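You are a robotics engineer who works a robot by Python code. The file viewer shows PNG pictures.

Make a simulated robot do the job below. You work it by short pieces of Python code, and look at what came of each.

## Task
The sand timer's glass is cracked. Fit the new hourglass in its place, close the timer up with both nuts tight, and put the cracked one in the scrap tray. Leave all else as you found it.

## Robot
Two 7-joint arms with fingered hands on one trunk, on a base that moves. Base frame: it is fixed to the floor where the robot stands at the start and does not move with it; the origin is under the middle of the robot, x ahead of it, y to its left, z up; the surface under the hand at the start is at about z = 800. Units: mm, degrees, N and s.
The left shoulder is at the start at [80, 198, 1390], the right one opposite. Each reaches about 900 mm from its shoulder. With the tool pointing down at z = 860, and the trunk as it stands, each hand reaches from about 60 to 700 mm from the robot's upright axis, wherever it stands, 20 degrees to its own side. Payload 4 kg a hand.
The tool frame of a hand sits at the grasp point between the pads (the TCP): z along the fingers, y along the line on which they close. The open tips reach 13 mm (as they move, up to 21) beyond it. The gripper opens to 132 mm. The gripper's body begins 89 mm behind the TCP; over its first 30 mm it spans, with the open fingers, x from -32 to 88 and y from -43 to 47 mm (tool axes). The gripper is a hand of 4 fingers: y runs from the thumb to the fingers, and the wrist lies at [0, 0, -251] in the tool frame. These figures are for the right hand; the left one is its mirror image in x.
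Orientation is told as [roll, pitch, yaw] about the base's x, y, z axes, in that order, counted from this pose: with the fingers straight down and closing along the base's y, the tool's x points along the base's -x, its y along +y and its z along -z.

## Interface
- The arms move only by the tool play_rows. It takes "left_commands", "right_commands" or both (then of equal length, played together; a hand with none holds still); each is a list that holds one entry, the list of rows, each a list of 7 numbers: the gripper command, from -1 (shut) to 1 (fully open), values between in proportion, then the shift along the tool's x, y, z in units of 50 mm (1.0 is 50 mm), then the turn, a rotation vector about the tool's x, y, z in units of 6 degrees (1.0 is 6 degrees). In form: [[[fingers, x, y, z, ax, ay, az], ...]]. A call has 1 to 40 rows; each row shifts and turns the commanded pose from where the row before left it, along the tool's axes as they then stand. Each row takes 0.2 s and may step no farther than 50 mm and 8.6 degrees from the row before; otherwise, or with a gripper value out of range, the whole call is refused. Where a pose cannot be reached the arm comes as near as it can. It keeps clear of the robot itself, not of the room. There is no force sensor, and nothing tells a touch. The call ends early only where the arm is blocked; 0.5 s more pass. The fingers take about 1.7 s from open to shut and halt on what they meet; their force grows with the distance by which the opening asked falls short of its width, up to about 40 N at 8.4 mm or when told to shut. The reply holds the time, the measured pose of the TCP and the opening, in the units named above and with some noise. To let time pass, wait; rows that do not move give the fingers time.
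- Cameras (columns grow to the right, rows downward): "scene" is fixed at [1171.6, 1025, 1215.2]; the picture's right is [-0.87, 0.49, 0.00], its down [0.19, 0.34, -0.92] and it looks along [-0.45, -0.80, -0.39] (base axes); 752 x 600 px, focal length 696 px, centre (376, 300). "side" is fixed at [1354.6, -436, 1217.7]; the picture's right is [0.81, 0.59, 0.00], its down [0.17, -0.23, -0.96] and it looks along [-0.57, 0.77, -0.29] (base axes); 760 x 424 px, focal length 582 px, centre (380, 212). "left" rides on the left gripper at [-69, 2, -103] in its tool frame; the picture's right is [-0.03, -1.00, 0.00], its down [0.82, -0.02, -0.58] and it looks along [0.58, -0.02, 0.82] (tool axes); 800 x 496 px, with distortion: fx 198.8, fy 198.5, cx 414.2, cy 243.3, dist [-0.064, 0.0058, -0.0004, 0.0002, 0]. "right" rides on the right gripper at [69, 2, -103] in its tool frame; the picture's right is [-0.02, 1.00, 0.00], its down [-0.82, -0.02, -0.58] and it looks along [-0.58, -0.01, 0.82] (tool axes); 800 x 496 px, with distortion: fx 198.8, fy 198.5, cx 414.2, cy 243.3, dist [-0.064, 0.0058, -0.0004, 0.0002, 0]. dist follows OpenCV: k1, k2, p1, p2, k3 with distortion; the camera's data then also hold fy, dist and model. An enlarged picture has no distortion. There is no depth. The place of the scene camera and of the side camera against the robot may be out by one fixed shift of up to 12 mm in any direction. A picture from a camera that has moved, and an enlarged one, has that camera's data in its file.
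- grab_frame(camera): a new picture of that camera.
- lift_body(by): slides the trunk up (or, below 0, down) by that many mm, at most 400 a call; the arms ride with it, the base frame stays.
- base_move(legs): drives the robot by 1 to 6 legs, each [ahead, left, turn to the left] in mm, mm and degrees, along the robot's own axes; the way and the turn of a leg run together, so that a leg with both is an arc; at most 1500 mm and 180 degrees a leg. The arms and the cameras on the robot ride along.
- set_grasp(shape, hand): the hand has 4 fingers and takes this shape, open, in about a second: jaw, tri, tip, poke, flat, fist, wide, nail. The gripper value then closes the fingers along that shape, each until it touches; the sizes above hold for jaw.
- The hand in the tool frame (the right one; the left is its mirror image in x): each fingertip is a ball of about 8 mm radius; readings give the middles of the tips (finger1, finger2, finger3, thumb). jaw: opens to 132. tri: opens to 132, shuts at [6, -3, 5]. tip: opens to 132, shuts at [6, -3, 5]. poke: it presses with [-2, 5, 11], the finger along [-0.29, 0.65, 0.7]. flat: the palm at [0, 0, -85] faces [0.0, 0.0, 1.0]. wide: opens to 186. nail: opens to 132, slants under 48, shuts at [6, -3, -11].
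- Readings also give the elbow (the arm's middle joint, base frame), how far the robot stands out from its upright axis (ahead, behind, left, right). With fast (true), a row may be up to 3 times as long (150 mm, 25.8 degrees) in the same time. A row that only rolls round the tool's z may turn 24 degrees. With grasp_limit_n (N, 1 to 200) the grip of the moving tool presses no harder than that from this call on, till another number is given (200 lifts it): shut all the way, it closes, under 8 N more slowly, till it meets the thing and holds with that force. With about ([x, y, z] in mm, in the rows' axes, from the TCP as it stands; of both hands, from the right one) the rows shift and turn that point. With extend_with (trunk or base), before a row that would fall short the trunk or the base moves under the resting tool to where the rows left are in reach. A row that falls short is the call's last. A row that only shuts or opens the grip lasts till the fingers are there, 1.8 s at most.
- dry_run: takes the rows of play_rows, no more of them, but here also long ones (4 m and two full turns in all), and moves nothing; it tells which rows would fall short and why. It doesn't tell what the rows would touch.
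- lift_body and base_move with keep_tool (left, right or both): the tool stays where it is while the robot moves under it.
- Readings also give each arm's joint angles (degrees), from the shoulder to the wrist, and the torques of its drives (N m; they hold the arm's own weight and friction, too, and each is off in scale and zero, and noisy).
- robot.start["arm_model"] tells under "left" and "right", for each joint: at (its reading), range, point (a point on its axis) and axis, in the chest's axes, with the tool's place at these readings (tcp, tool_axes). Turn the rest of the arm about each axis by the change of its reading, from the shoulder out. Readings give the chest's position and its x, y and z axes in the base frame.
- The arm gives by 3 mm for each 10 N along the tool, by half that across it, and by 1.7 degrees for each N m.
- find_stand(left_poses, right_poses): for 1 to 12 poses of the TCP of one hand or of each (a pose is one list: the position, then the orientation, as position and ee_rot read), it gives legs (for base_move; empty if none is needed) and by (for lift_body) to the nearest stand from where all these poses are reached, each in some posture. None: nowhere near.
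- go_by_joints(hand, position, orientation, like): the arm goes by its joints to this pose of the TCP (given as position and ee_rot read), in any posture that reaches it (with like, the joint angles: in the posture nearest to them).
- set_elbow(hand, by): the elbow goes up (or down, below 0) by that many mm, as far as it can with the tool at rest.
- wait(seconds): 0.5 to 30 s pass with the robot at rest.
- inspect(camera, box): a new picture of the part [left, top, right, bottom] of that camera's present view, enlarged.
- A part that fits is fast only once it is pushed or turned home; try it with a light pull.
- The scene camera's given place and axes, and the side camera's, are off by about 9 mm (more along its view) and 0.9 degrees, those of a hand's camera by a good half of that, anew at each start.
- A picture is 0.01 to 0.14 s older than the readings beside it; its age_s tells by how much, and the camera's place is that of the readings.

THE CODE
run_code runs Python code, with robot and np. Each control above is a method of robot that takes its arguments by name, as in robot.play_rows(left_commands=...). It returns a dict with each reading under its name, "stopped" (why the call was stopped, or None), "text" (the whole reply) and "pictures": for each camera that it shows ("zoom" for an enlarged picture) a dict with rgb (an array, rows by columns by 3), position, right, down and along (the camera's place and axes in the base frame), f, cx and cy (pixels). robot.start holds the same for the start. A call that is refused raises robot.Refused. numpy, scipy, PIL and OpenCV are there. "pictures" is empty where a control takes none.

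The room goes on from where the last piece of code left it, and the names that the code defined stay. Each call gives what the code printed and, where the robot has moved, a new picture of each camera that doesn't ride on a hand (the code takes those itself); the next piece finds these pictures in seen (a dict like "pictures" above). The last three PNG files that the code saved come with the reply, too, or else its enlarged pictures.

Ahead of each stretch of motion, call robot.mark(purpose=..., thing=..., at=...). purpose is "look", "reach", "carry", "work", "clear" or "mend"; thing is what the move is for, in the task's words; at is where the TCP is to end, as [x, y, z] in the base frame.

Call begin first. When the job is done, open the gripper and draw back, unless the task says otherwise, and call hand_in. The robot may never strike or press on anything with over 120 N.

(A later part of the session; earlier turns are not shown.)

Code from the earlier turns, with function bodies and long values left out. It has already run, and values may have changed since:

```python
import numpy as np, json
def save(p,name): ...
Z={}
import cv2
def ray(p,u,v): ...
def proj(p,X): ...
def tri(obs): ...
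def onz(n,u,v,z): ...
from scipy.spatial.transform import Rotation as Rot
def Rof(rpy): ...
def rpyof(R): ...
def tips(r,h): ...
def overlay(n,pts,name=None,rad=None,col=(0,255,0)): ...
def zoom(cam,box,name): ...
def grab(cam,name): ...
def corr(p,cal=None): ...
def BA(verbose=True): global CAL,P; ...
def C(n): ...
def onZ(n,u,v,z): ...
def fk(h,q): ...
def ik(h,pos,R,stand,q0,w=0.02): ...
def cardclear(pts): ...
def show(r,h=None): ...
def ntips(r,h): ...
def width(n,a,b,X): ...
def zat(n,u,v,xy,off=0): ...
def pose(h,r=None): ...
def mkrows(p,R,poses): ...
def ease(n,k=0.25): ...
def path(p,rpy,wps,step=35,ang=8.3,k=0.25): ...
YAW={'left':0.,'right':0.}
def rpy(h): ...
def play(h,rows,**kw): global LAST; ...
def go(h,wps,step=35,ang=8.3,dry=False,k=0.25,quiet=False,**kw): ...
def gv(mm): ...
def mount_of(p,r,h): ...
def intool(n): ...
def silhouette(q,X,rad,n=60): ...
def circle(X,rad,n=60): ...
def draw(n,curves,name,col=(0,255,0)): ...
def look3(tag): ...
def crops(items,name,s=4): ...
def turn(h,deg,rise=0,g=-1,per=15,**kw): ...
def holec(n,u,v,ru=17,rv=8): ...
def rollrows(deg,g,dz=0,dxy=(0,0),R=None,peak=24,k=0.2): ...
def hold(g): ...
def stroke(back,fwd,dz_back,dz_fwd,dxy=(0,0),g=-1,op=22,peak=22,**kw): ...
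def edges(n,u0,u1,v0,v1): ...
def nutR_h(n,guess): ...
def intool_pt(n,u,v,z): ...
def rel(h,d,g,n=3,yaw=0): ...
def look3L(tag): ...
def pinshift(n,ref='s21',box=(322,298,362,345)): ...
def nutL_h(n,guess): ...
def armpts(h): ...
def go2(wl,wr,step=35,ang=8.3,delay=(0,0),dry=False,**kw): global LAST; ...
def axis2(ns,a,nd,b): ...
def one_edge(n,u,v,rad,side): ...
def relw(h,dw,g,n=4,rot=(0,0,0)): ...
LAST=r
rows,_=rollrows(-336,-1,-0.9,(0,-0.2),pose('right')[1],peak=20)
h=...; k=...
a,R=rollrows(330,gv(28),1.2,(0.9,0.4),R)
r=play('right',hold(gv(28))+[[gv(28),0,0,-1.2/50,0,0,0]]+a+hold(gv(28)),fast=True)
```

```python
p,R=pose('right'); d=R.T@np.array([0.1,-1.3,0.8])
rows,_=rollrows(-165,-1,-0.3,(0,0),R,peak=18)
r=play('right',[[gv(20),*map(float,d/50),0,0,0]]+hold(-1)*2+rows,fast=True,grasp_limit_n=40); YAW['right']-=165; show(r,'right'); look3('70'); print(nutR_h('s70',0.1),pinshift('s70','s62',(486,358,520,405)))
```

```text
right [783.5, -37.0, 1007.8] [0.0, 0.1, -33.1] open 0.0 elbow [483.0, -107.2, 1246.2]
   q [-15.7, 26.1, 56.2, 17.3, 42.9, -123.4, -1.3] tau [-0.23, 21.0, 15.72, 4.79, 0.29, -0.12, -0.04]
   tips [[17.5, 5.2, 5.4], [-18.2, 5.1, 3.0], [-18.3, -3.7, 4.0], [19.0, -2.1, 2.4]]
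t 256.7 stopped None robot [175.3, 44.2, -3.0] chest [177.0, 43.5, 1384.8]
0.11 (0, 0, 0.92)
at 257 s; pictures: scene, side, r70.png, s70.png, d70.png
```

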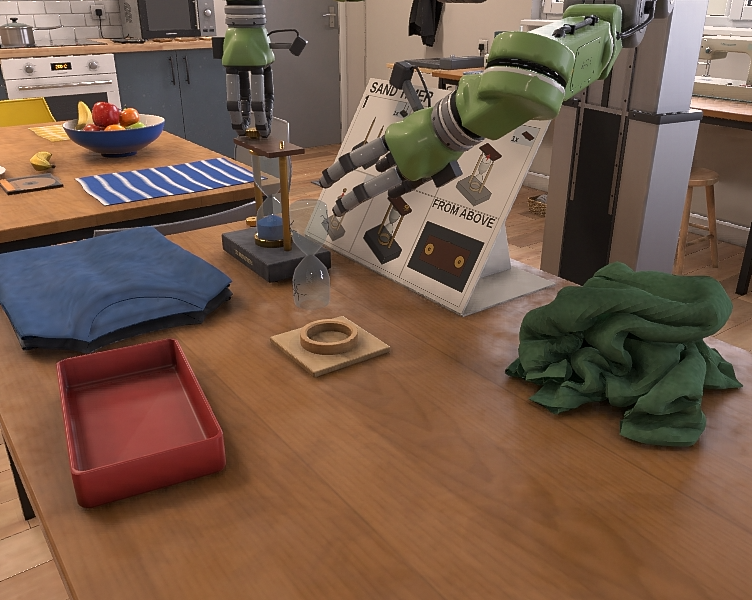

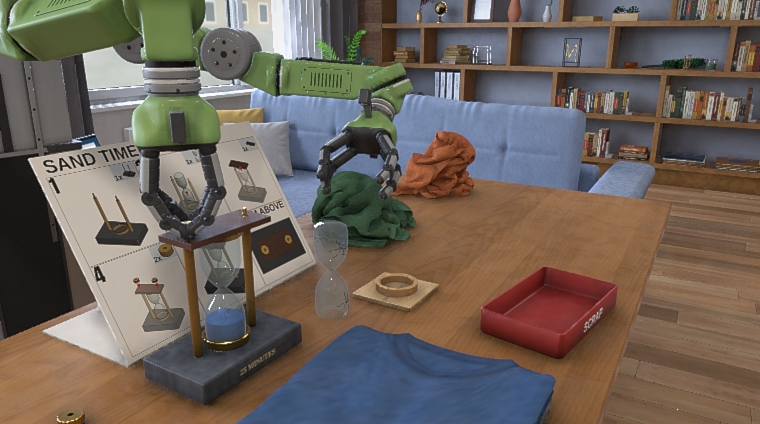

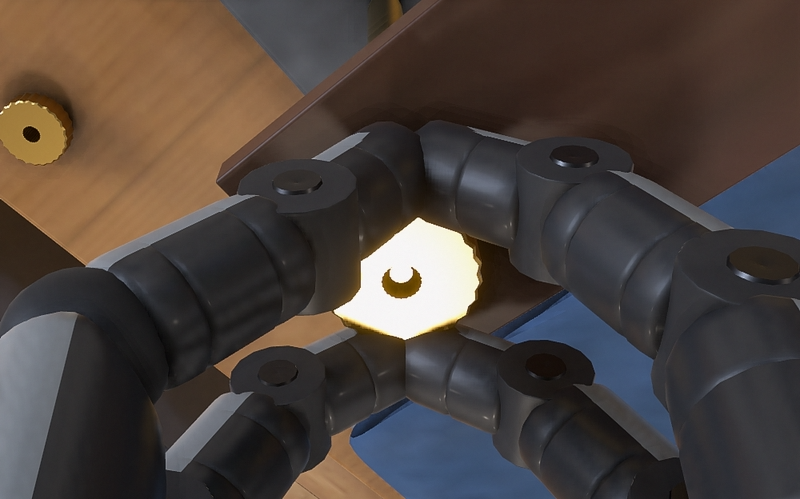

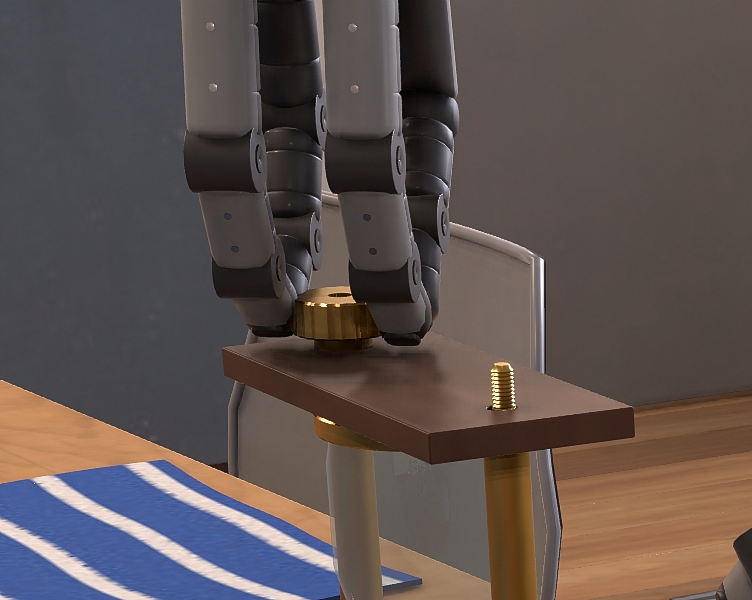

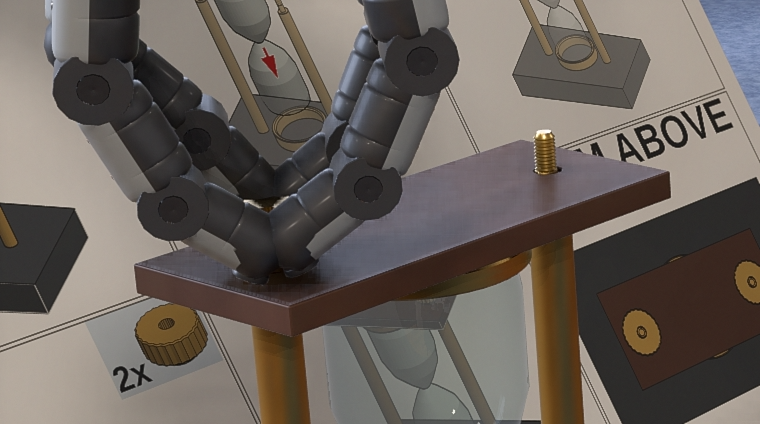

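```python
k=71
for i in range(3):
    r=play('right',rel('right',[0,0,0],-1,4,yaw=-22.5)); look3(str(k))
    ps=pinshift('s%d'%k,'s62',(486,358,520,405)); print(k,r['right_ee_rot'],'tau7',r['right_joint torques'][6],'h',nutR_h('s%d'%k,0),ps,r['right_fingertips']); k+=1
    if abs(ps[0])>3 or abs(r['right_joint torques'][6])>0.3: break
crops([('r%d'%j,(400,210,500,350)) for j in range(70,k)],'a.png',4)
crops([('s%d'%j,(280,275,400,365)) for j in range(70,k)],'b.png',3)
```

```text
71 [-0.3, -0.1, -55.2] tau7 -0.03 h 0.17 (1, 0, 0.81) [[17.5, 5.2, 5.4], [-18.2, 5.1, 3.0], [-18.3, -3.7, 4.0], [18.8, 1.9, 0.7]]
72 [0.0, 0.1, -78.0] tau7 0.04 h 0.1 (0, 0, 0.94) [[17.5, 5.2, 5.4], [-17.4, 2.5, 1.2], [-18.0, -1.8, 4.0], [19.2, 2.6, 0.0]]
73 [0.0, 0.1, -100.5] tau7 -0.01 h -1.02 (0, 0, 0.95) [[17.5, 5.2, 5.4], [-17.4, 2.5, 1.2], [-18.0, -1.8, 4.0], [19.2, 2.6, 0.0]]
at 260 s; pictures: scene, side, d73.png, a.png, b.png
```

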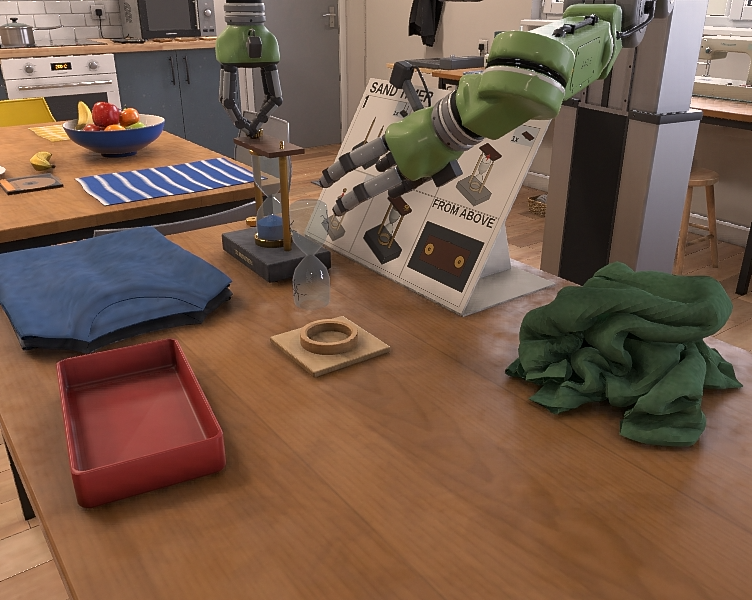

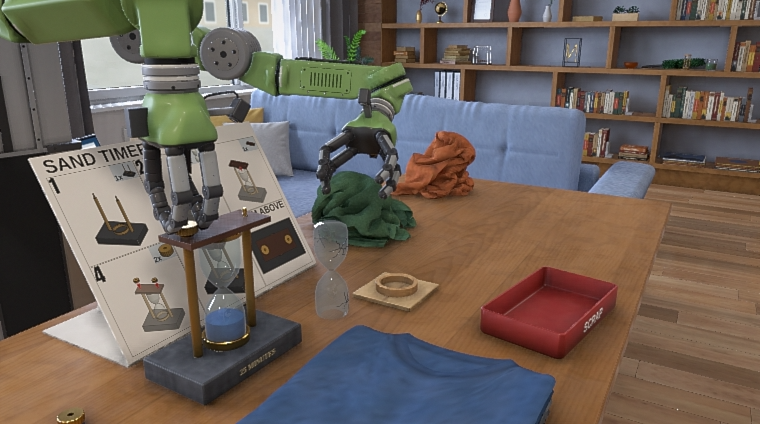

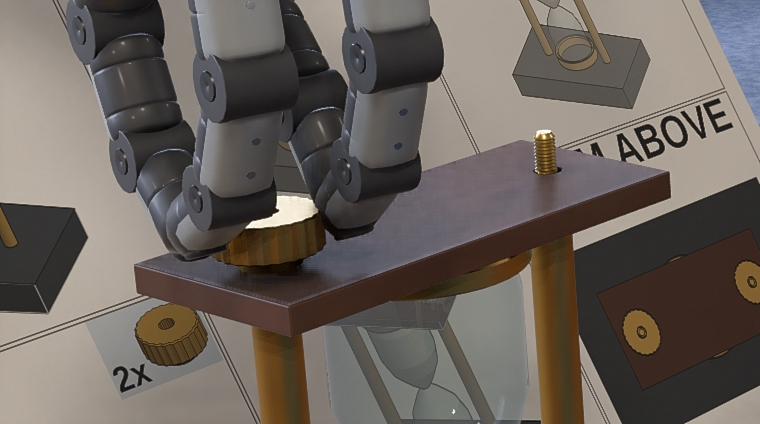

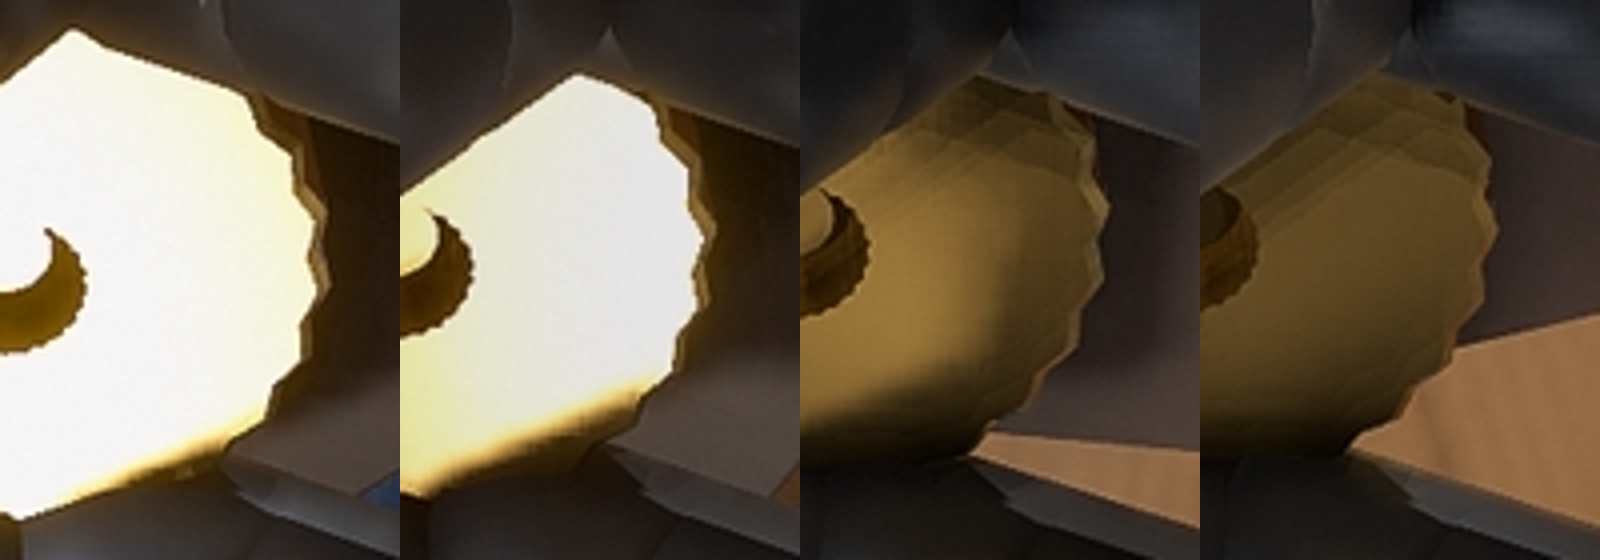

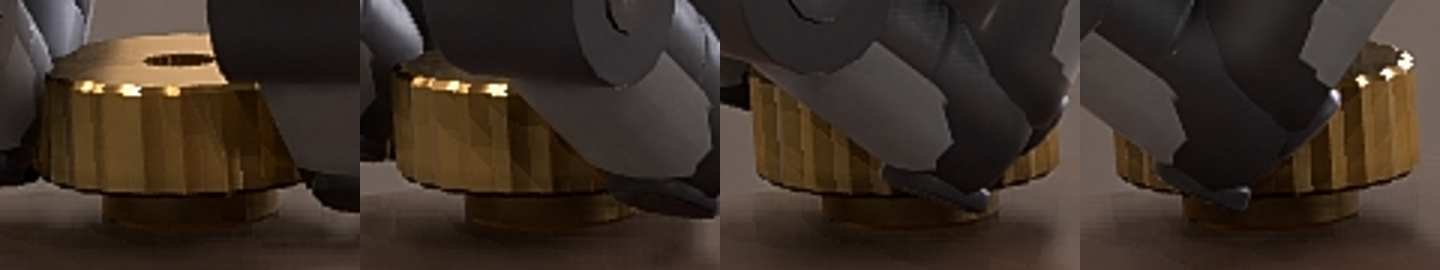

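```python
NR=np.array([784.1,-36.8]); 
def tcp_for(n,yaw,z): return np.r_[n+18*Rof([0,0,yaw])[:2,0],z]
print(LAST['right_position'])
r=play('right',hold(gv(42))*2); show(r,'right'); look3('74')
robot.mark(purpose='work',thing='right nut',at=[float(x) for x in tcp_for(NR,-60,1009.5)])
go('right',[(tcp_for(NR,-60,1010),[0,0,-60],gv(42))],step=6)
look3('75'); print(nutR_h('s75',0))
```

```text
[784.8, -37.2, 1012.9]
right [783.2, -36.2, 1009.6] [-0.1, 0.2, -100.8] open 42.8 elbow [481.7, -106.6, 1275.7]
   q [-15.6, 27.9, 63.2, 3.3, 38.5, -115.6, 61.7] tau [1.25, 20.45, 13.61, 5.43, -0.18, -0.12, -0.09]
   tips [[17.9, 29.3, 5.4], [-18.0, 29.4, 4.8], [-18.9, -29.1, 5.6], [18.8, -28.5, 5.5]]
t 261.9 stopped None robot [175.3, 44.2, -3.0] chest [174.9, 45.1, 1385.6]
right [776.0, -21.2, 1009.8] [-0.3, -0.2, -59.8] open 42.8 elbow [473.3, -98.8, 1264.4]
   q [-17.5, 25.8, 61.6, 9.5, 40.3, -119.6, 24.8] tau [0.26, 20.11, 13.44, 4.85, -0.22, -0.3, -0.06]
   tips [[17.9, 29.3, 5.4], [-18.0, 29.4, 4.8], [-18.9, -29.1, 5.6], [18.8, -28.5, 5.5]]
t 263.4 stopped None robot [175.3, 44.3, -3.0] chest [174.6, 45.2, 1385.6]
0.17
at 263 s; pictures: scene, side, r75.png, s75.png, d75.png
```

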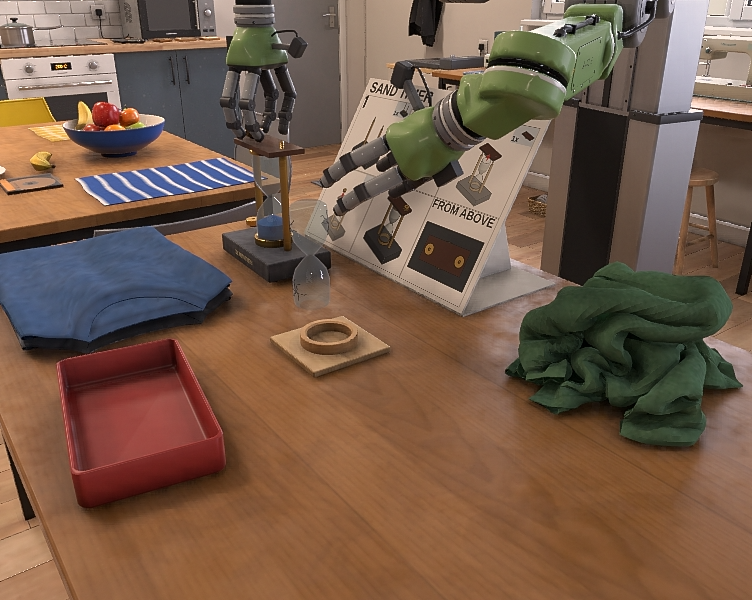

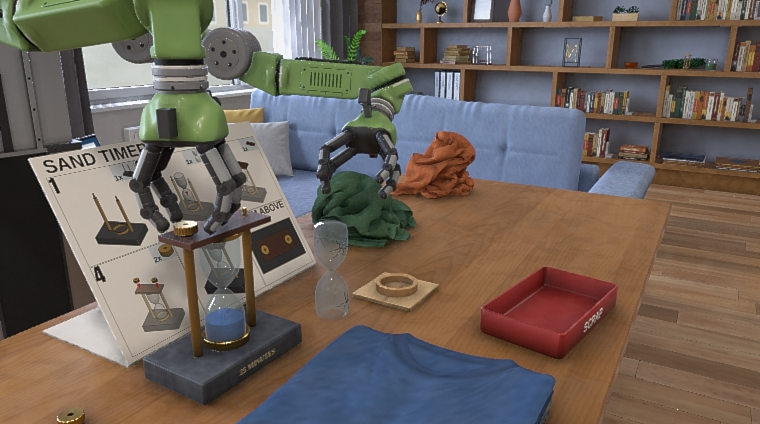

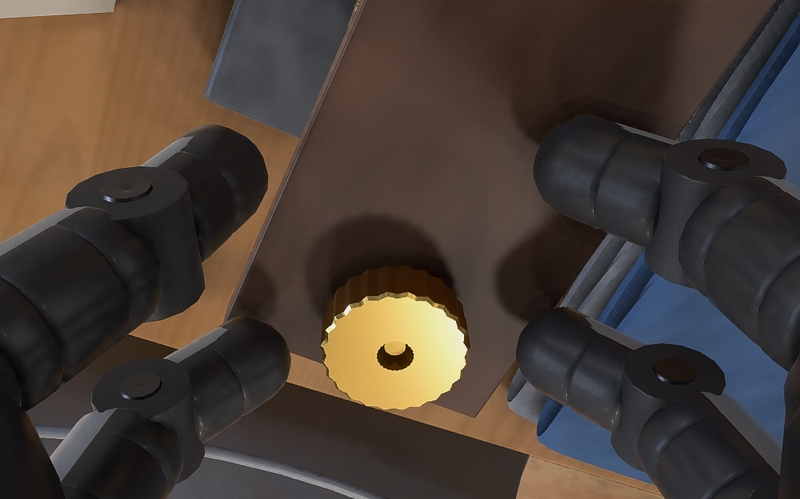

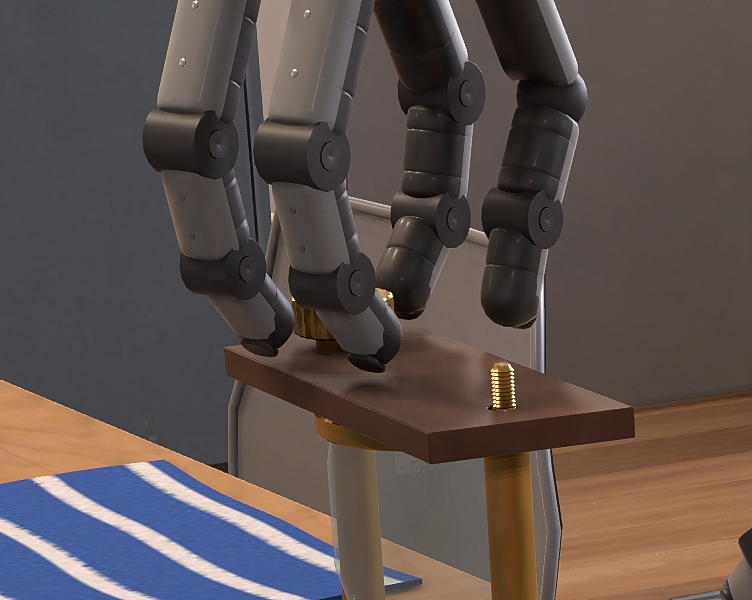

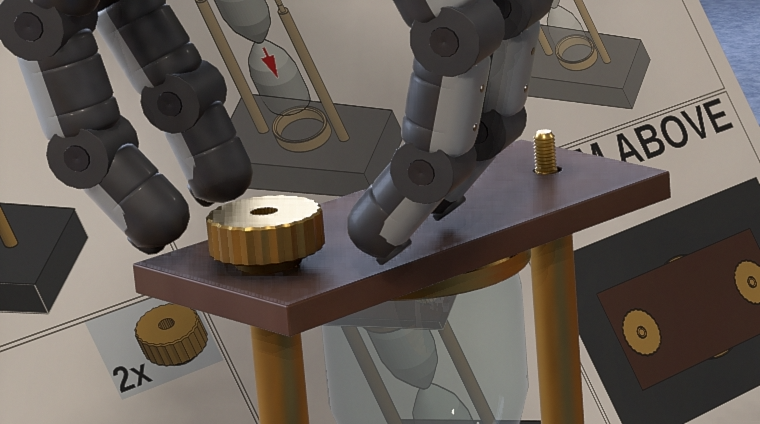

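```python
def same(ref,name,box):
    return zoom(Z[ref]['cam'],box,name)
same('d_top','d_top2',[150,192,277,263]); same('d_bot','d_bot2',[130,305,320,411])
for n in ('d_top','d_top2'): print(n,holec(n,217,193,22,9))
for b in [(45,200,90,240),(280,300,320,340),(660,60,700,100)]: print(pinshift('d_bot2','d_bot',b))
print(intool_pt('r75',395,357,2.2))
def knurl(n,cu,cv,z,a0=-180,a1=180):
    """phase (deg, mod 15, in the tool frame about tool z) of the knurl, from the nut's top rim in a hand picture"""
    q=corr(intool(n)); c=onz(q,cu,cv,z); g=np.asarray(Z[n]['rgb']).astype(np.float32)
    a=np.radians(np.arange(a0,a1,0.5)); rr=np.arange(12.4,14.6,0.1)
    X=c+np.stack([np.cos(a)[:,None]*rr,np.sin(a)[:,None]*rr,0*a[:,None]*rr],-1); uv=proj(q,X.reshape(-1,3)).astype(np.float32).reshape(len(a),len(rr),2)
    s=cv2.remap(g,uv[...,0],uv[...,1],cv2.INTER_LINEAR); return a,s
a,s=knurl('r75',395,357,2.2); sp=np.abs(np.fft.rfft((s[:,8:16].mean((1,2)))-s[:,8:16].mean())); print(np.argsort(sp[10:40])[::-1][:3]+10)
crops([('d_top',(135,160,305,290)),('d_top2',(135,160,305,290))],'b.png',4)
```

```text
d_top (np.float64(217.16), np.float64(193.19))
d_top2 (np.float64(211.19), np.float64(192.74))
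(-2, -1, 0.87)
(-5, -1, 0.99)
(-1, 1, 0.99)
[-15.9  -1.4   2.2]
[20 15 17]
at 263 s; pictures: d_top2.png, d_bot2.png, b.png
```

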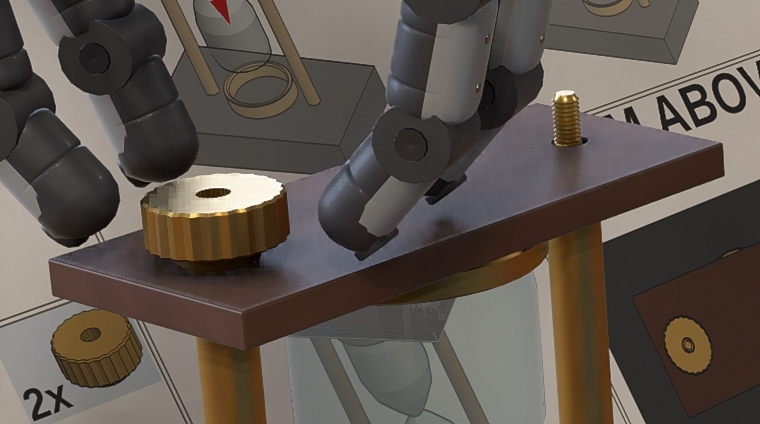

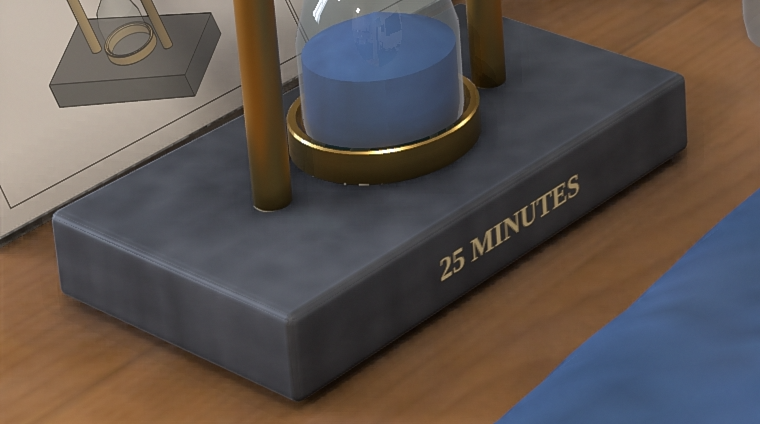

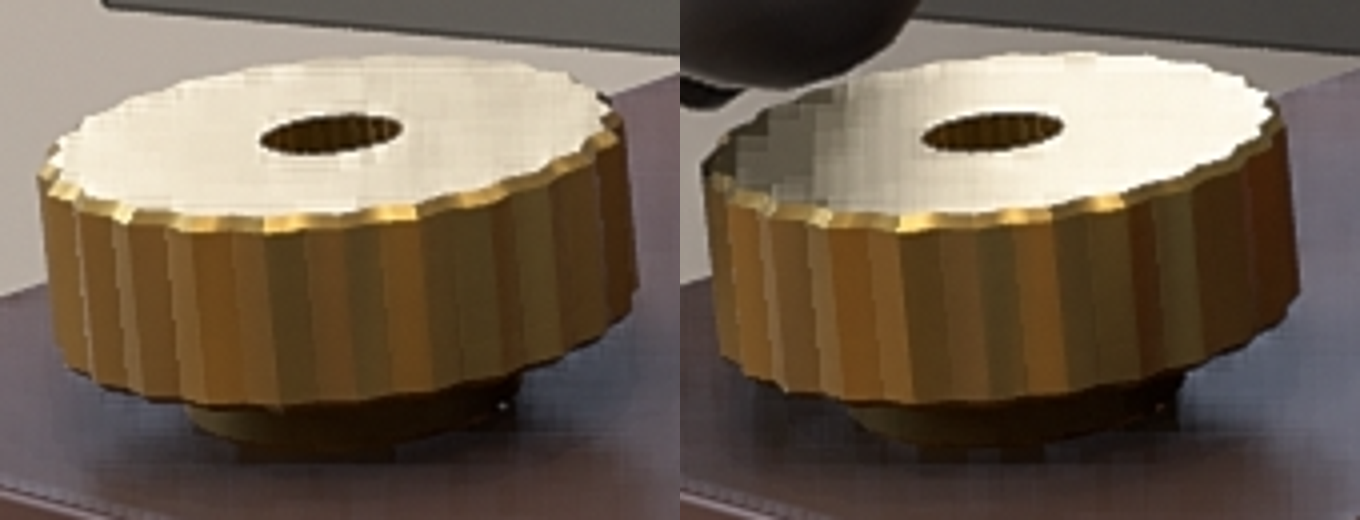

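```python
def phase(n,cu,cv,z,yaw,rng,N):
    tot=0
    for a0,a1 in rng:
        a,s=knurl(n,cu,cv,z,a0,a1); v=s[:,7:16].mean((1,2)); 
        from scipy.ndimage import gaussian_filter1d
        v=v-gaussian_filter1d(v,12); w=np.hanning(len(v)); tot=tot+(w*v*np.exp(1j*N*a)).sum()/w.sum()
    ph=np.degrees(np.angle(tot))/N
    return round(float((yaw-ph)%(360/N)),1), round(float(abs(tot)),1)
for N in (20,21,22,23,24,25,26,28): print(N,phase('r75',395,357,2.2,0,[(90,270)],N),phase('r31',404,280,2,0,[(90,270)],N))
```

```text
20 (3.7, 0.7) (0.4, 0.1)
21 (9.9, 0.9) (4.9, 0.2)
22 (0.1, 1.4) (10.5, 0.4)
23 (7.4, 1.7) (1.6, 0.6)
24 (14.5, 1.6) (8.8, 0.5)
25 (7.1, 1.3) (1.4, 0.3)
26 (0.9, 0.9) (8.7, 0.2)
28 (2.7, 0.8) (6.9, 0.2)
at 263 s; pictures: none, as the robot has not moved
```

```python
from scipy.ndimage import gaussian_filter1d
def outline(n,cu,cv,z,a0,a1):
    q=corr(intool(n)); c=onz(q,cu,cv,z); g=np.asarray(Z[n]['rgb']).astype(np.float32)
    a=np.radians(np.arange(a0,a1,0.5)); rr=np.arange(12.3,15.0,0.05)
    X=c+np.stack([np.cos(a)[:,None]*rr,np.sin(a)[:,None]*rr,0*a[:,None]*rr],-1); uv=proj(q,X.reshape(-1,3)).astype(np.float32).reshape(len(a),len(rr),2)
    s=cv2.remap(g,uv[...,0],uv[...,1],cv2.INTER_CUBIC); d=(np.diff(s,axis=1)**2).sum(2); d=d**1.5
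    return a,(d*(rr[1:]-0.025)).sum(1)/(d.sum(1)+1e-6)
def phase(n,cu,cv,z,yaw,rng,N=24):
    tot=0
    for a0,a1 in rng:
        a,v=outline(n,cu,cv,z,a0,a1); v=v-gaussian_filter1d(v,14); w=np.hanning(len(v)); tot=tot+(w*v*np.exp(1j*N*a)).sum()/w.sum()
    ph=np.degrees(np.angle(tot))/N
    return round(float((yaw-ph)%(360/N)),1), round(float(abs(tot))/len(rng),3)
for N in (20,22,23,24,25,26): print(N,phase('r75',395,357,2.2,0,[(95,265)],N),phase('r31',404,280,2,0,[(95,265)],N))
for n,cu,cv,z,yaw in [('r4',405,225,20.5,169.7),('r5',402,284,3.5,160.1),('r6',404,283,2,160.1),('r7',403.5,282,2,182.5),('r69',409,276.5,1.5,132.4),('r75',395,357,2.2,-59.8)]:
    print(n,phase(n,cu,cv,z,yaw,[(75,135)]),phase(n,cu,cv,z,yaw,[(95,265)]))
for n,cu,cv,z,yaw in [('r70',401,282,1,-33.1),('r71',398,277,3,-55.2),('r72',397,272.5,4,-78),('r73',395,272,5,-100.5)]:
    print(n,phase(n,cu,cv,z,yaw,[(70,135)]))
```

```text
20 (1.0, 0.056) (1.9, 0.005)
22 (2.1, 0.023) (1.6, 0.066)
23 (13.3, 0.034) (9.4, 0.099)
24 (5.9, 0.056) (1.5, 0.109)
25 (13.1, 0.054) (8.6, 0.09)
26 (6.0, 0.034) (1.3, 0.053)
r4 (11.6, 0.125) (10.2, 0.104)
r5 (11.5, 0.124) (10.9, 0.111)
r6 (13.1, 0.103) (9.9, 0.059)
r7 (6.0, 0.104) (3.7, 0.086)
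r69 (6.2, 0.123) (4.5, 0.104)
r75 (6.4, 0.101) (6.1, 0.056)
r70 (9.6, 0.107)
r71 (10.1, 0.103)
r72 (4.2, 0.106)
r73 (11.3, 0.011)
at 263 s; pictures: none, as the robot has not moved
```

```python
r=play('right',[[gv(38),2.1/50,-1.4/50,0.3/50,0,0,0]]+hold(-1)*2,grasp_limit_n=40); show(r,'right')
def lookP(tag):
    zoom('right',[340,165,500,290],'r'+tag); zoom('scene',[195,80,325,180],'s'+tag); zoom('side',[150,192,277,263],'d'+tag)
def lookP(tag):
    zoom('right',[340,165,500,285],'r'+tag); zoom('scene',[195,80,325,180],'s'+tag); zoom('side',[150,192,277,263],'d'+tag)
lookP('76')
```

```text
right [772.5, -18.9, 1008.9] [-0.3, -0.2, -60.1] open 7.3 elbow [471.4, -98.1, 1261.0]
   q [-17.6, 24.7, 62.7, 9.6, 40.5, -119.7, 25.3] tau [2.72, 20.41, 13.61, 4.68, -1.13, -0.62, -0.02]
   tips [[18.7, 5.2, 5.0], [-17.8, 17.6, 3.9], [-18.4, -17.1, 3.4], [18.2, -3.4, 3.3]]
t 268.9 stopped None robot [175.3, 44.3, -3.0] chest [175.8, 46.5, 1385.6]
at 270 s; pictures: scene, side, r76.png, s76.png, d76.png
```

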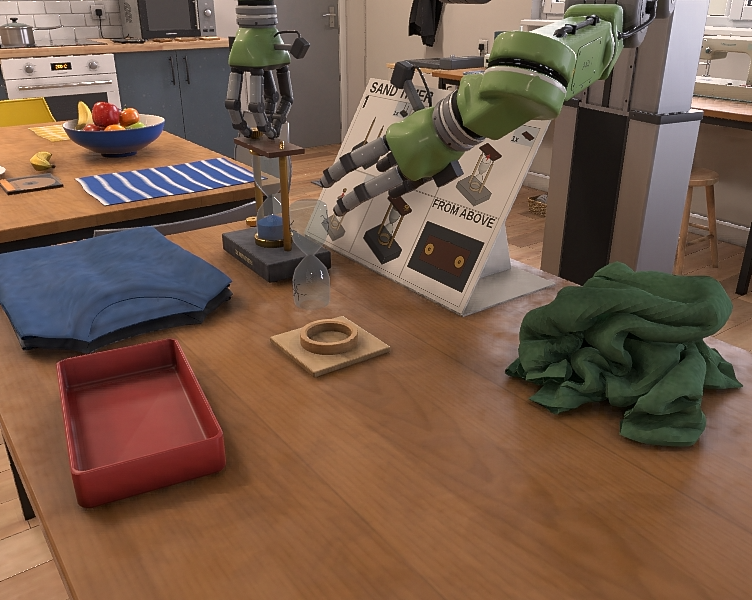

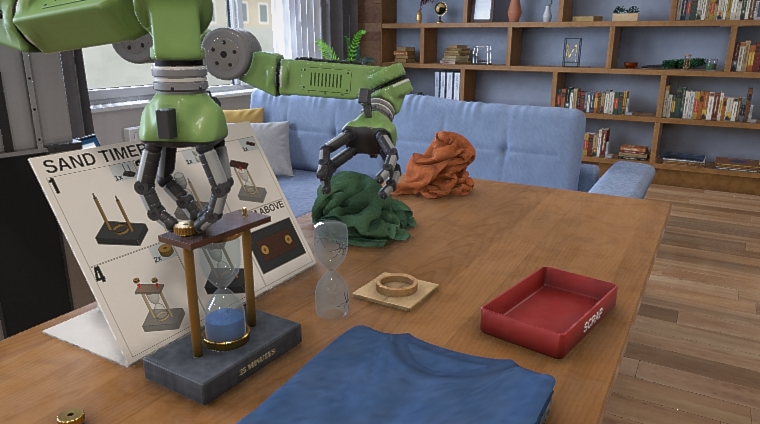

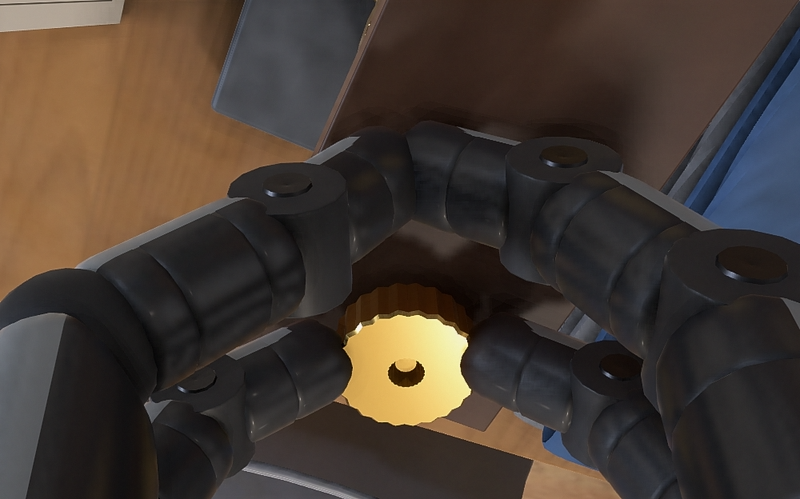

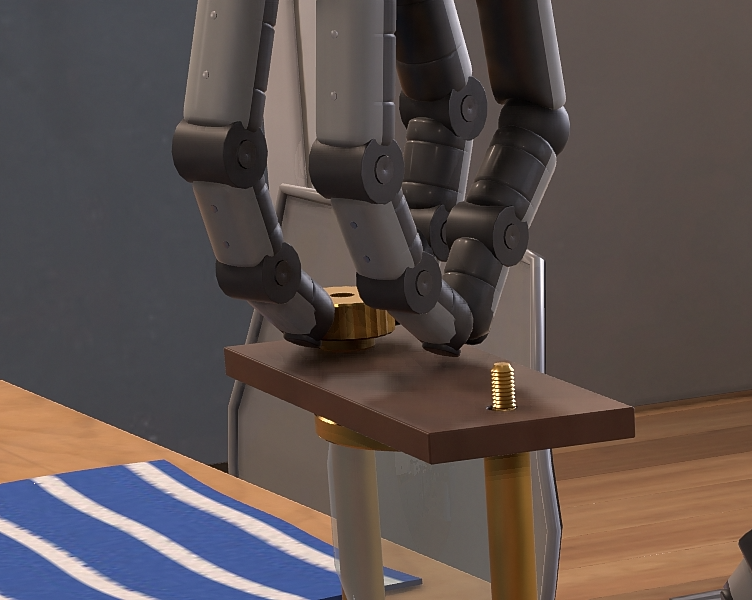

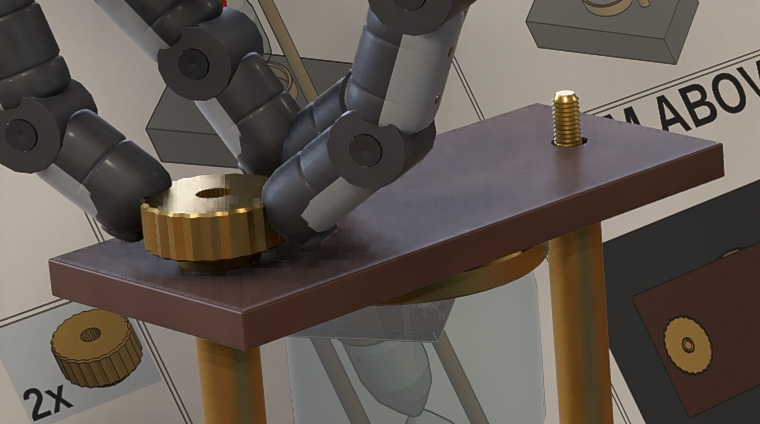

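```python
def holer(n,u,v):
    g=np.asarray(Z[n]['rgb']).astype(float).mean(2); return u,v
def pinch_step(deg,shift=(0,0,0),c=(-18.3,0.)):
    p,R=pose('right'); ax=p+R@[c[0],c[1],0]; poses=[]
    for f in ease(3,0.4):
        Q=Rot.from_euler('z',deg*f,degrees=True).as_matrix(); poses.append((ax+Q@(p-ax)+R@np.array(shift)*f,Q@R,-1))
    YAW['right']+=deg; return play('right',mkrows(p,R,poses))
print(phase('r76',406,373,1.3,-60.1,[(125,235)]))
k=77
for i in range(3):
    r=pinch_step(-8,(-0.8,0,0) if i==0 else (0,0,0)); lookP(str(k))
    ps=pinshift('s%d'%k,'s76',(486,358,520,405)); print(k,r['right_position'],r['right_ee_rot'],'tau',r['right_joint torques'],ps,r['right_fingertips'][1:3]); k+=1
    if abs(ps[0])>3 or abs(r['right_joint torques'][6])>0.35: break
crops([('r%d'%j,(330,290,480,440)) for j in range(76,k)],'a.png',3)
crops([('d%d'%j,(135,160,305,290)) for j in range(76,k)],'b.png',3)
```

```text
(4.1, 0.095)
77 [775.1, -18.7, 1008.8] [-0.2, -0.3, -67.3] tau [4.23, 20.13, 14.31, 4.69, -1.45, -0.52, 0.02] (0, 0, 0.98) [[-17.8, 17.6, 3.9], [-18.4, -17.1, 3.4]]
78 [777.6, -17.3, 1009.0] [-0.2, -0.1, -75.0] tau [3.25, 21.58, 14.06, 4.98, -1.54, -0.59, 0.12] (0, 0, 0.97) [[-17.8, 17.6, 3.9], [-18.4, -17.1, 3.4]]
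79 [781.0, -17.2, 1009.5] [-0.3, -0.1, -83.2] tau [3.42, 20.25, 13.49, 3.87, -1.08, -0.87, 0.16] (0, 0, 0.98) [[-17.8, 17.6, 3.9], [-18.4, -17.1, 3.4]]
at 278 s; pictures: scene, side, s79.png, d79.png, a.png
```

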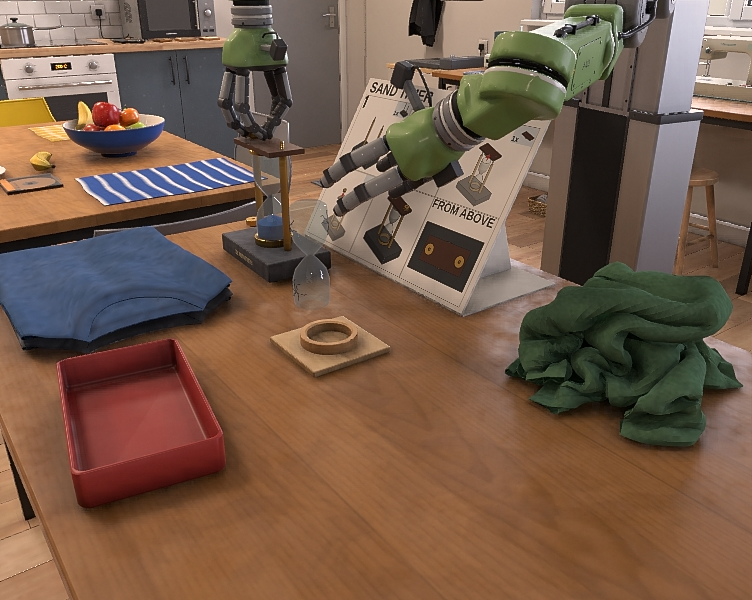

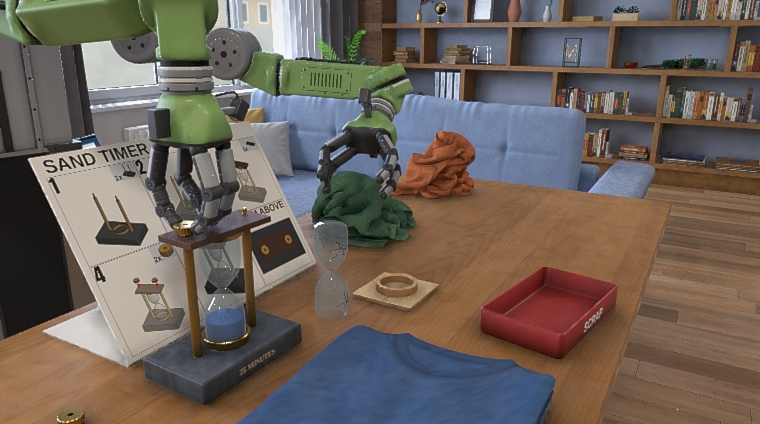

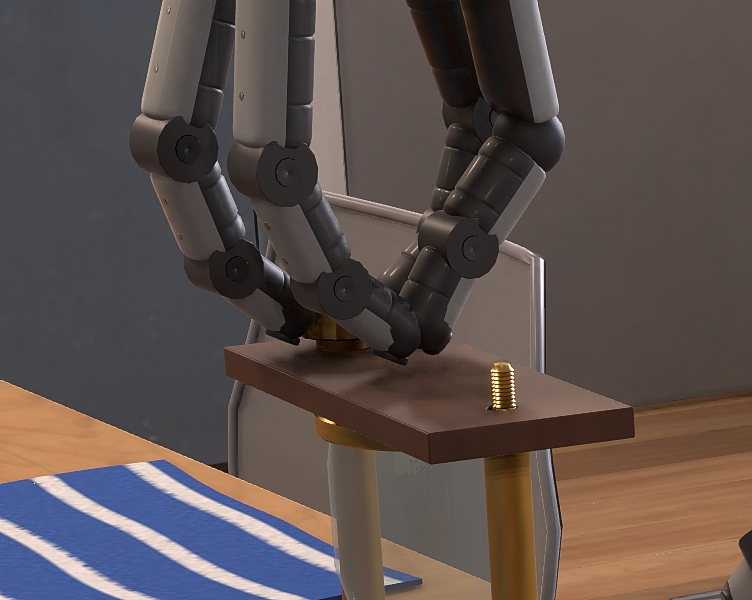

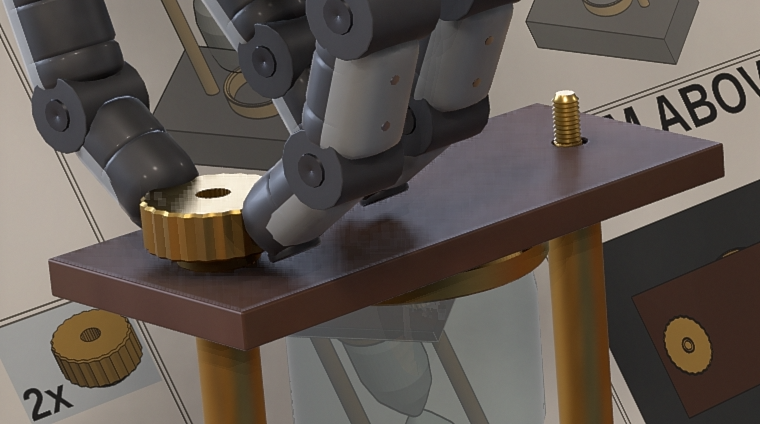

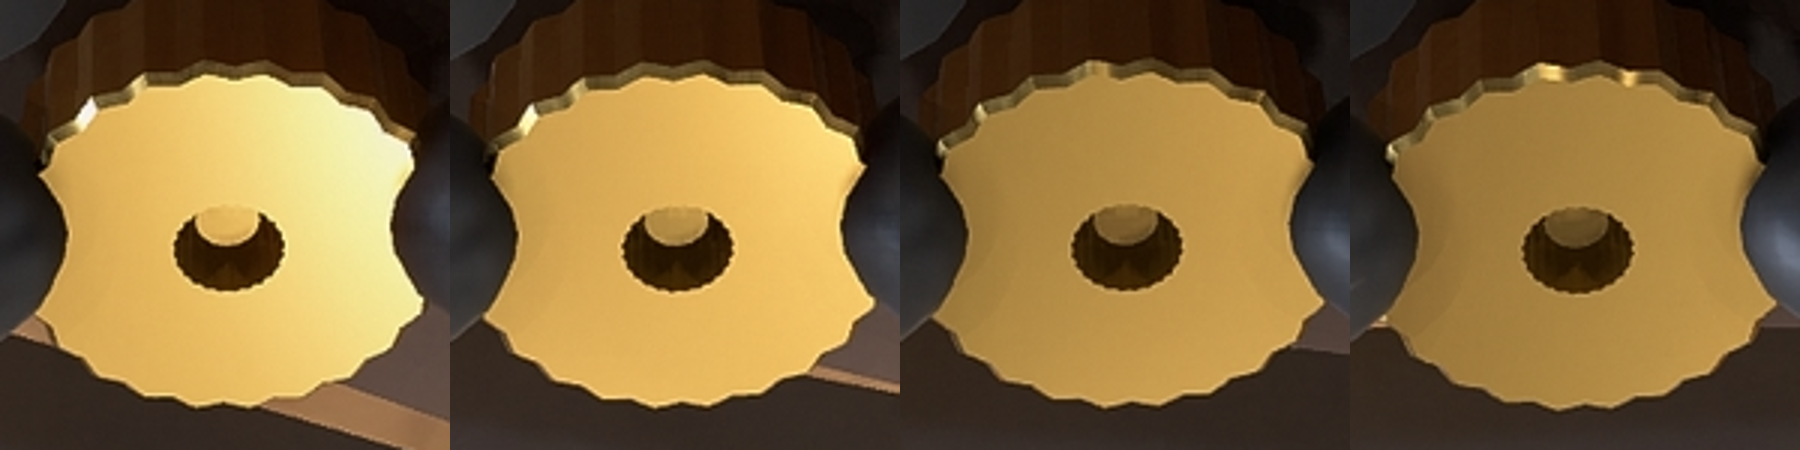

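```python
print([phase('r%d'%j,406,373,1.3,y,[(125,235)])[0] for j,y in ((76,-60.1),(77,-67.3),(78,-75.0),(79,-83.2))])
k0=k
for i in range(3):
    r=pinch_step(-8,(0.5,0,0) if i==0 else (0,0,0)); lookP(str(k))
    ps=pinshift('d%d'%k,'d76',(548,85,590,135)); print(k,r['right_position'],r['right_ee_rot'],'tau',r['right_joint torques'],ps,r['right_fingertips'][1:3],phase('r%d'%k,406,373,1.3,r['right_ee_rot'][2],[(125,235)])); k+=1
    if abs(ps[0])>4 or abs(r['right_joint torques'][6])>0.4: break
crops([('r%d'%j,(330,290,480,440)) for j in range(k0-1,k)],'a.png',3)
```

```text
[4.1, 0.5, 7.9, 0.5]
80 [782.5, -16.8, 1008.4] [-0.1, -0.2, -91.3] tau [3.03, 19.86, 13.93, 4.72, -1.26, -0.49, 0.16] (0, 0, 0.99) [[-17.8, 17.6, 3.9], [-18.1, -17.9, 3.7]] (7.6, 0.108)
81 [786.0, -16.4, 1008.8] [-0.3, -0.4, -99.3] tau [3.13, 21.07, 12.24, 4.84, -1.01, -1.1, 0.27] (0, 0, 0.99) [[-17.8, 17.6, 3.9], [-18.4, -16.8, 3.3]] (0.7, 0.105)
82 [789.7, -17.7, 1009.6] [-0.2, 0.2, -107.1] tau [3.9, 21.12, 13.2, 4.09, -1.0, -0.79, 0.21] (0, 0, 0.99) [[-17.8, 17.6, 3.9], [-18.4, -16.8, 3.3]] (8.9, 0.16)
at 287 s; pictures: scene, side, s82.png, d82.png, a.png
```

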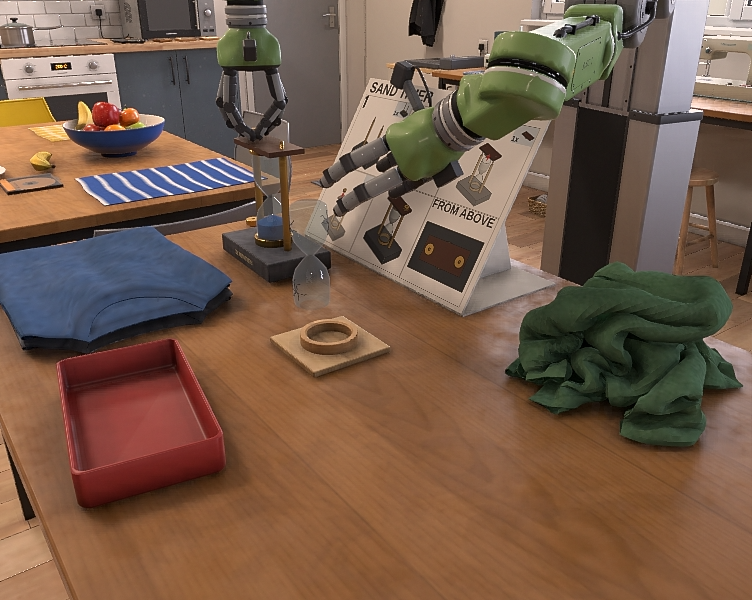

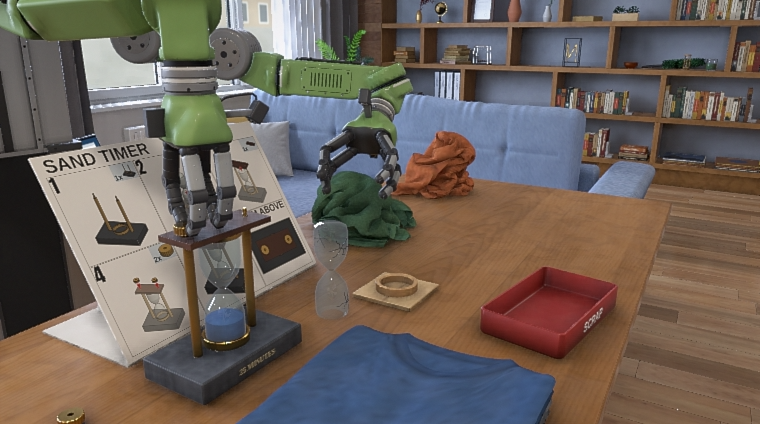

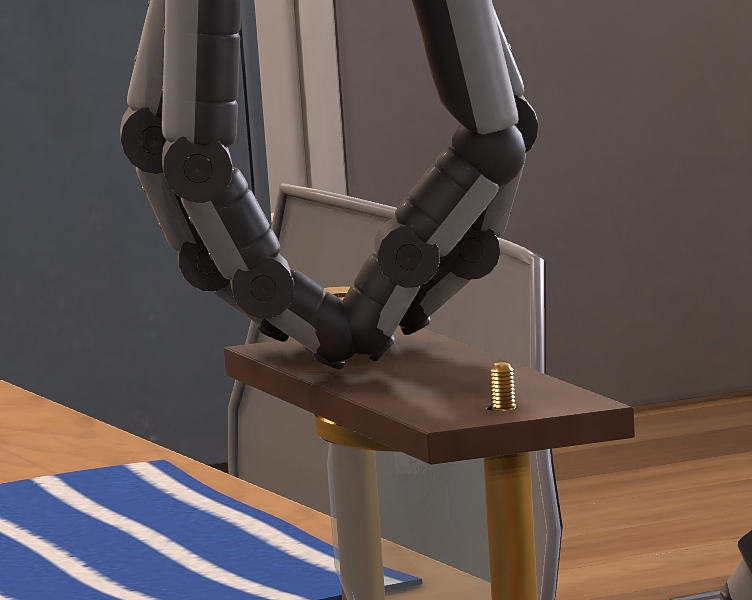

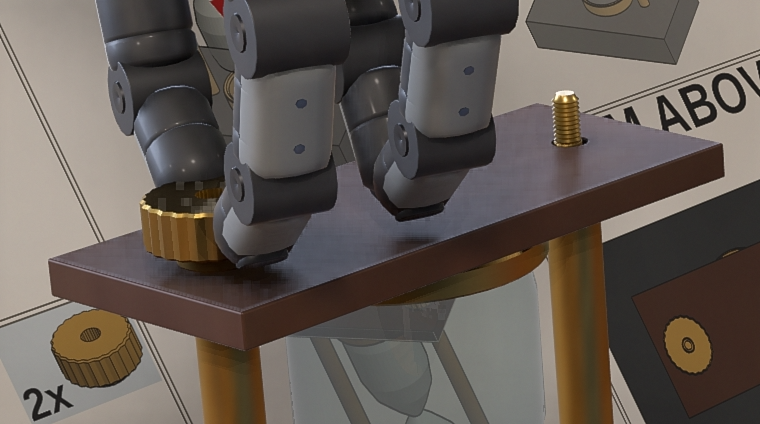

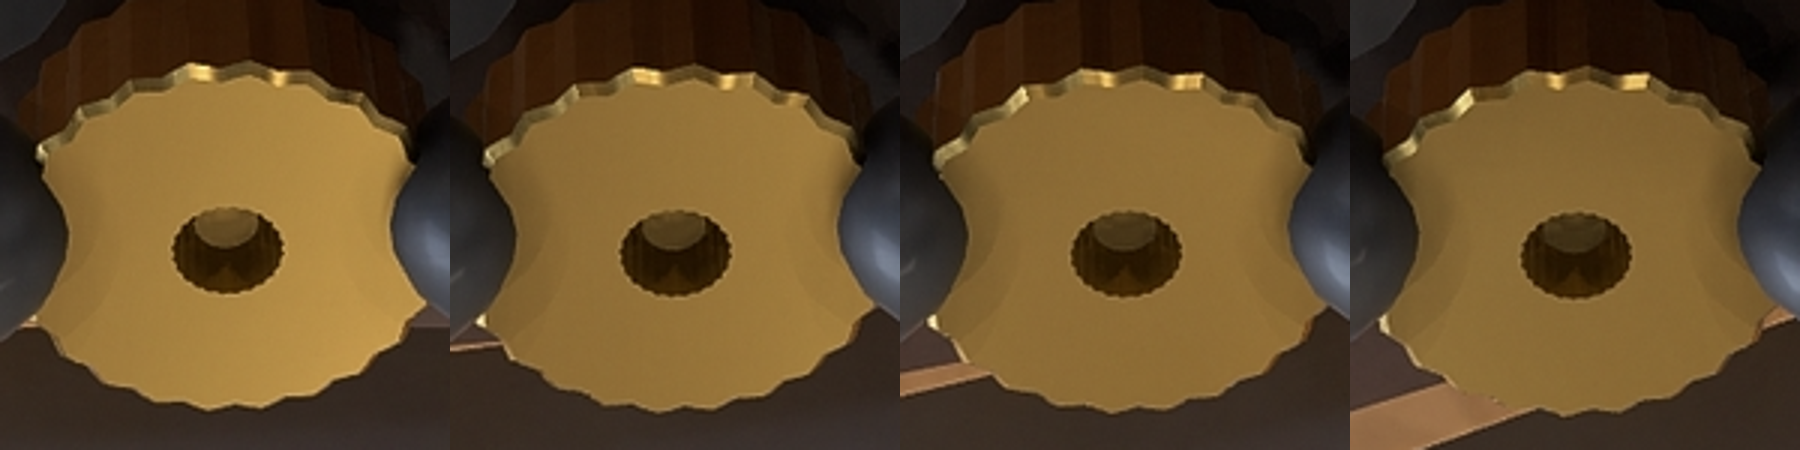

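```python
robot.mark(purpose='clear',thing='right nut',at=[789,-18,1045])
r=play('right',hold(gv(42))*2); show(r,'right'); lookP('83'); print(phase('r83',406,373,1.3,r['right_ee_rot'][2],[(110,250)]))
p=pose('right')[0]
robot.mark(purpose='reach',thing='left nut',at=[746,-182,833])
go('right',[([p[0],p[1],1040],[0,0,-104],gv(42)),([778,-60,1052],[0,0,-85],gv(32)),([750,-170,1030],[0,0,-40],gv(32)),([746.2,-182.1,950],[0,0,-10],gv(32)),([746.2,-182.1,833],[0,0,0],gv(32))],step=36)
print(cardclear(armpts('right')),cardclear(armpts('left')))
zoom('scene',[195,80,325,180],'s84'); zoom('side',[150,192,277,263],'d84'); zoom('right',[340,165,500,285],'r84')
```

```text
right [787.4, -19.0, 1009.7] [-0.3, 0.1, -107.5] open 41.0 elbow [490.2, -95.3, 1283.2]
   q [-17.2, 32.0, 59.6, 1.2, 37.7, -113.5, 69.1] tau [1.21, 19.79, 14.01, 4.23, -0.2, -0.21, -0.1]
   tips [[17.1, 29.1, 5.1], [-18.4, 29.3, 4.5], [-17.8, -29.4, 5.5], [18.7, -29.0, 4.3]]
t 288.4 stopped None robot [175.3, 44.2, -3.0] chest [175.5, 45.2, 1385.0]
(3.8, 0.119)
right [747.0, -182.7, 834.0] [-0.3, 0.1, -0.1] open 31.9 elbow [443.1, -168.2, 1158.9]
   q [-0.3, 16.3, 37.9, 29.8, 31.1, -101.1, -61.4] tau [1.29, 17.26, 12.92, 4.48, -0.39, -0.08, -0.01]
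   tips [[17.8, 23.5, 4.8], [-18.1, 23.5, 4.4], [-18.2, -23.7, 5.0], [19.6, -23.2, 5.3]]
t 292.7 stopped None robot [175.3, 44.3, -3.0] chest [175.6, 44.0, 1385.4]
88.37772342683886 106.3471402342321
at 293 s; pictures: scene, side, s84.png, d84.png, r84.png
```

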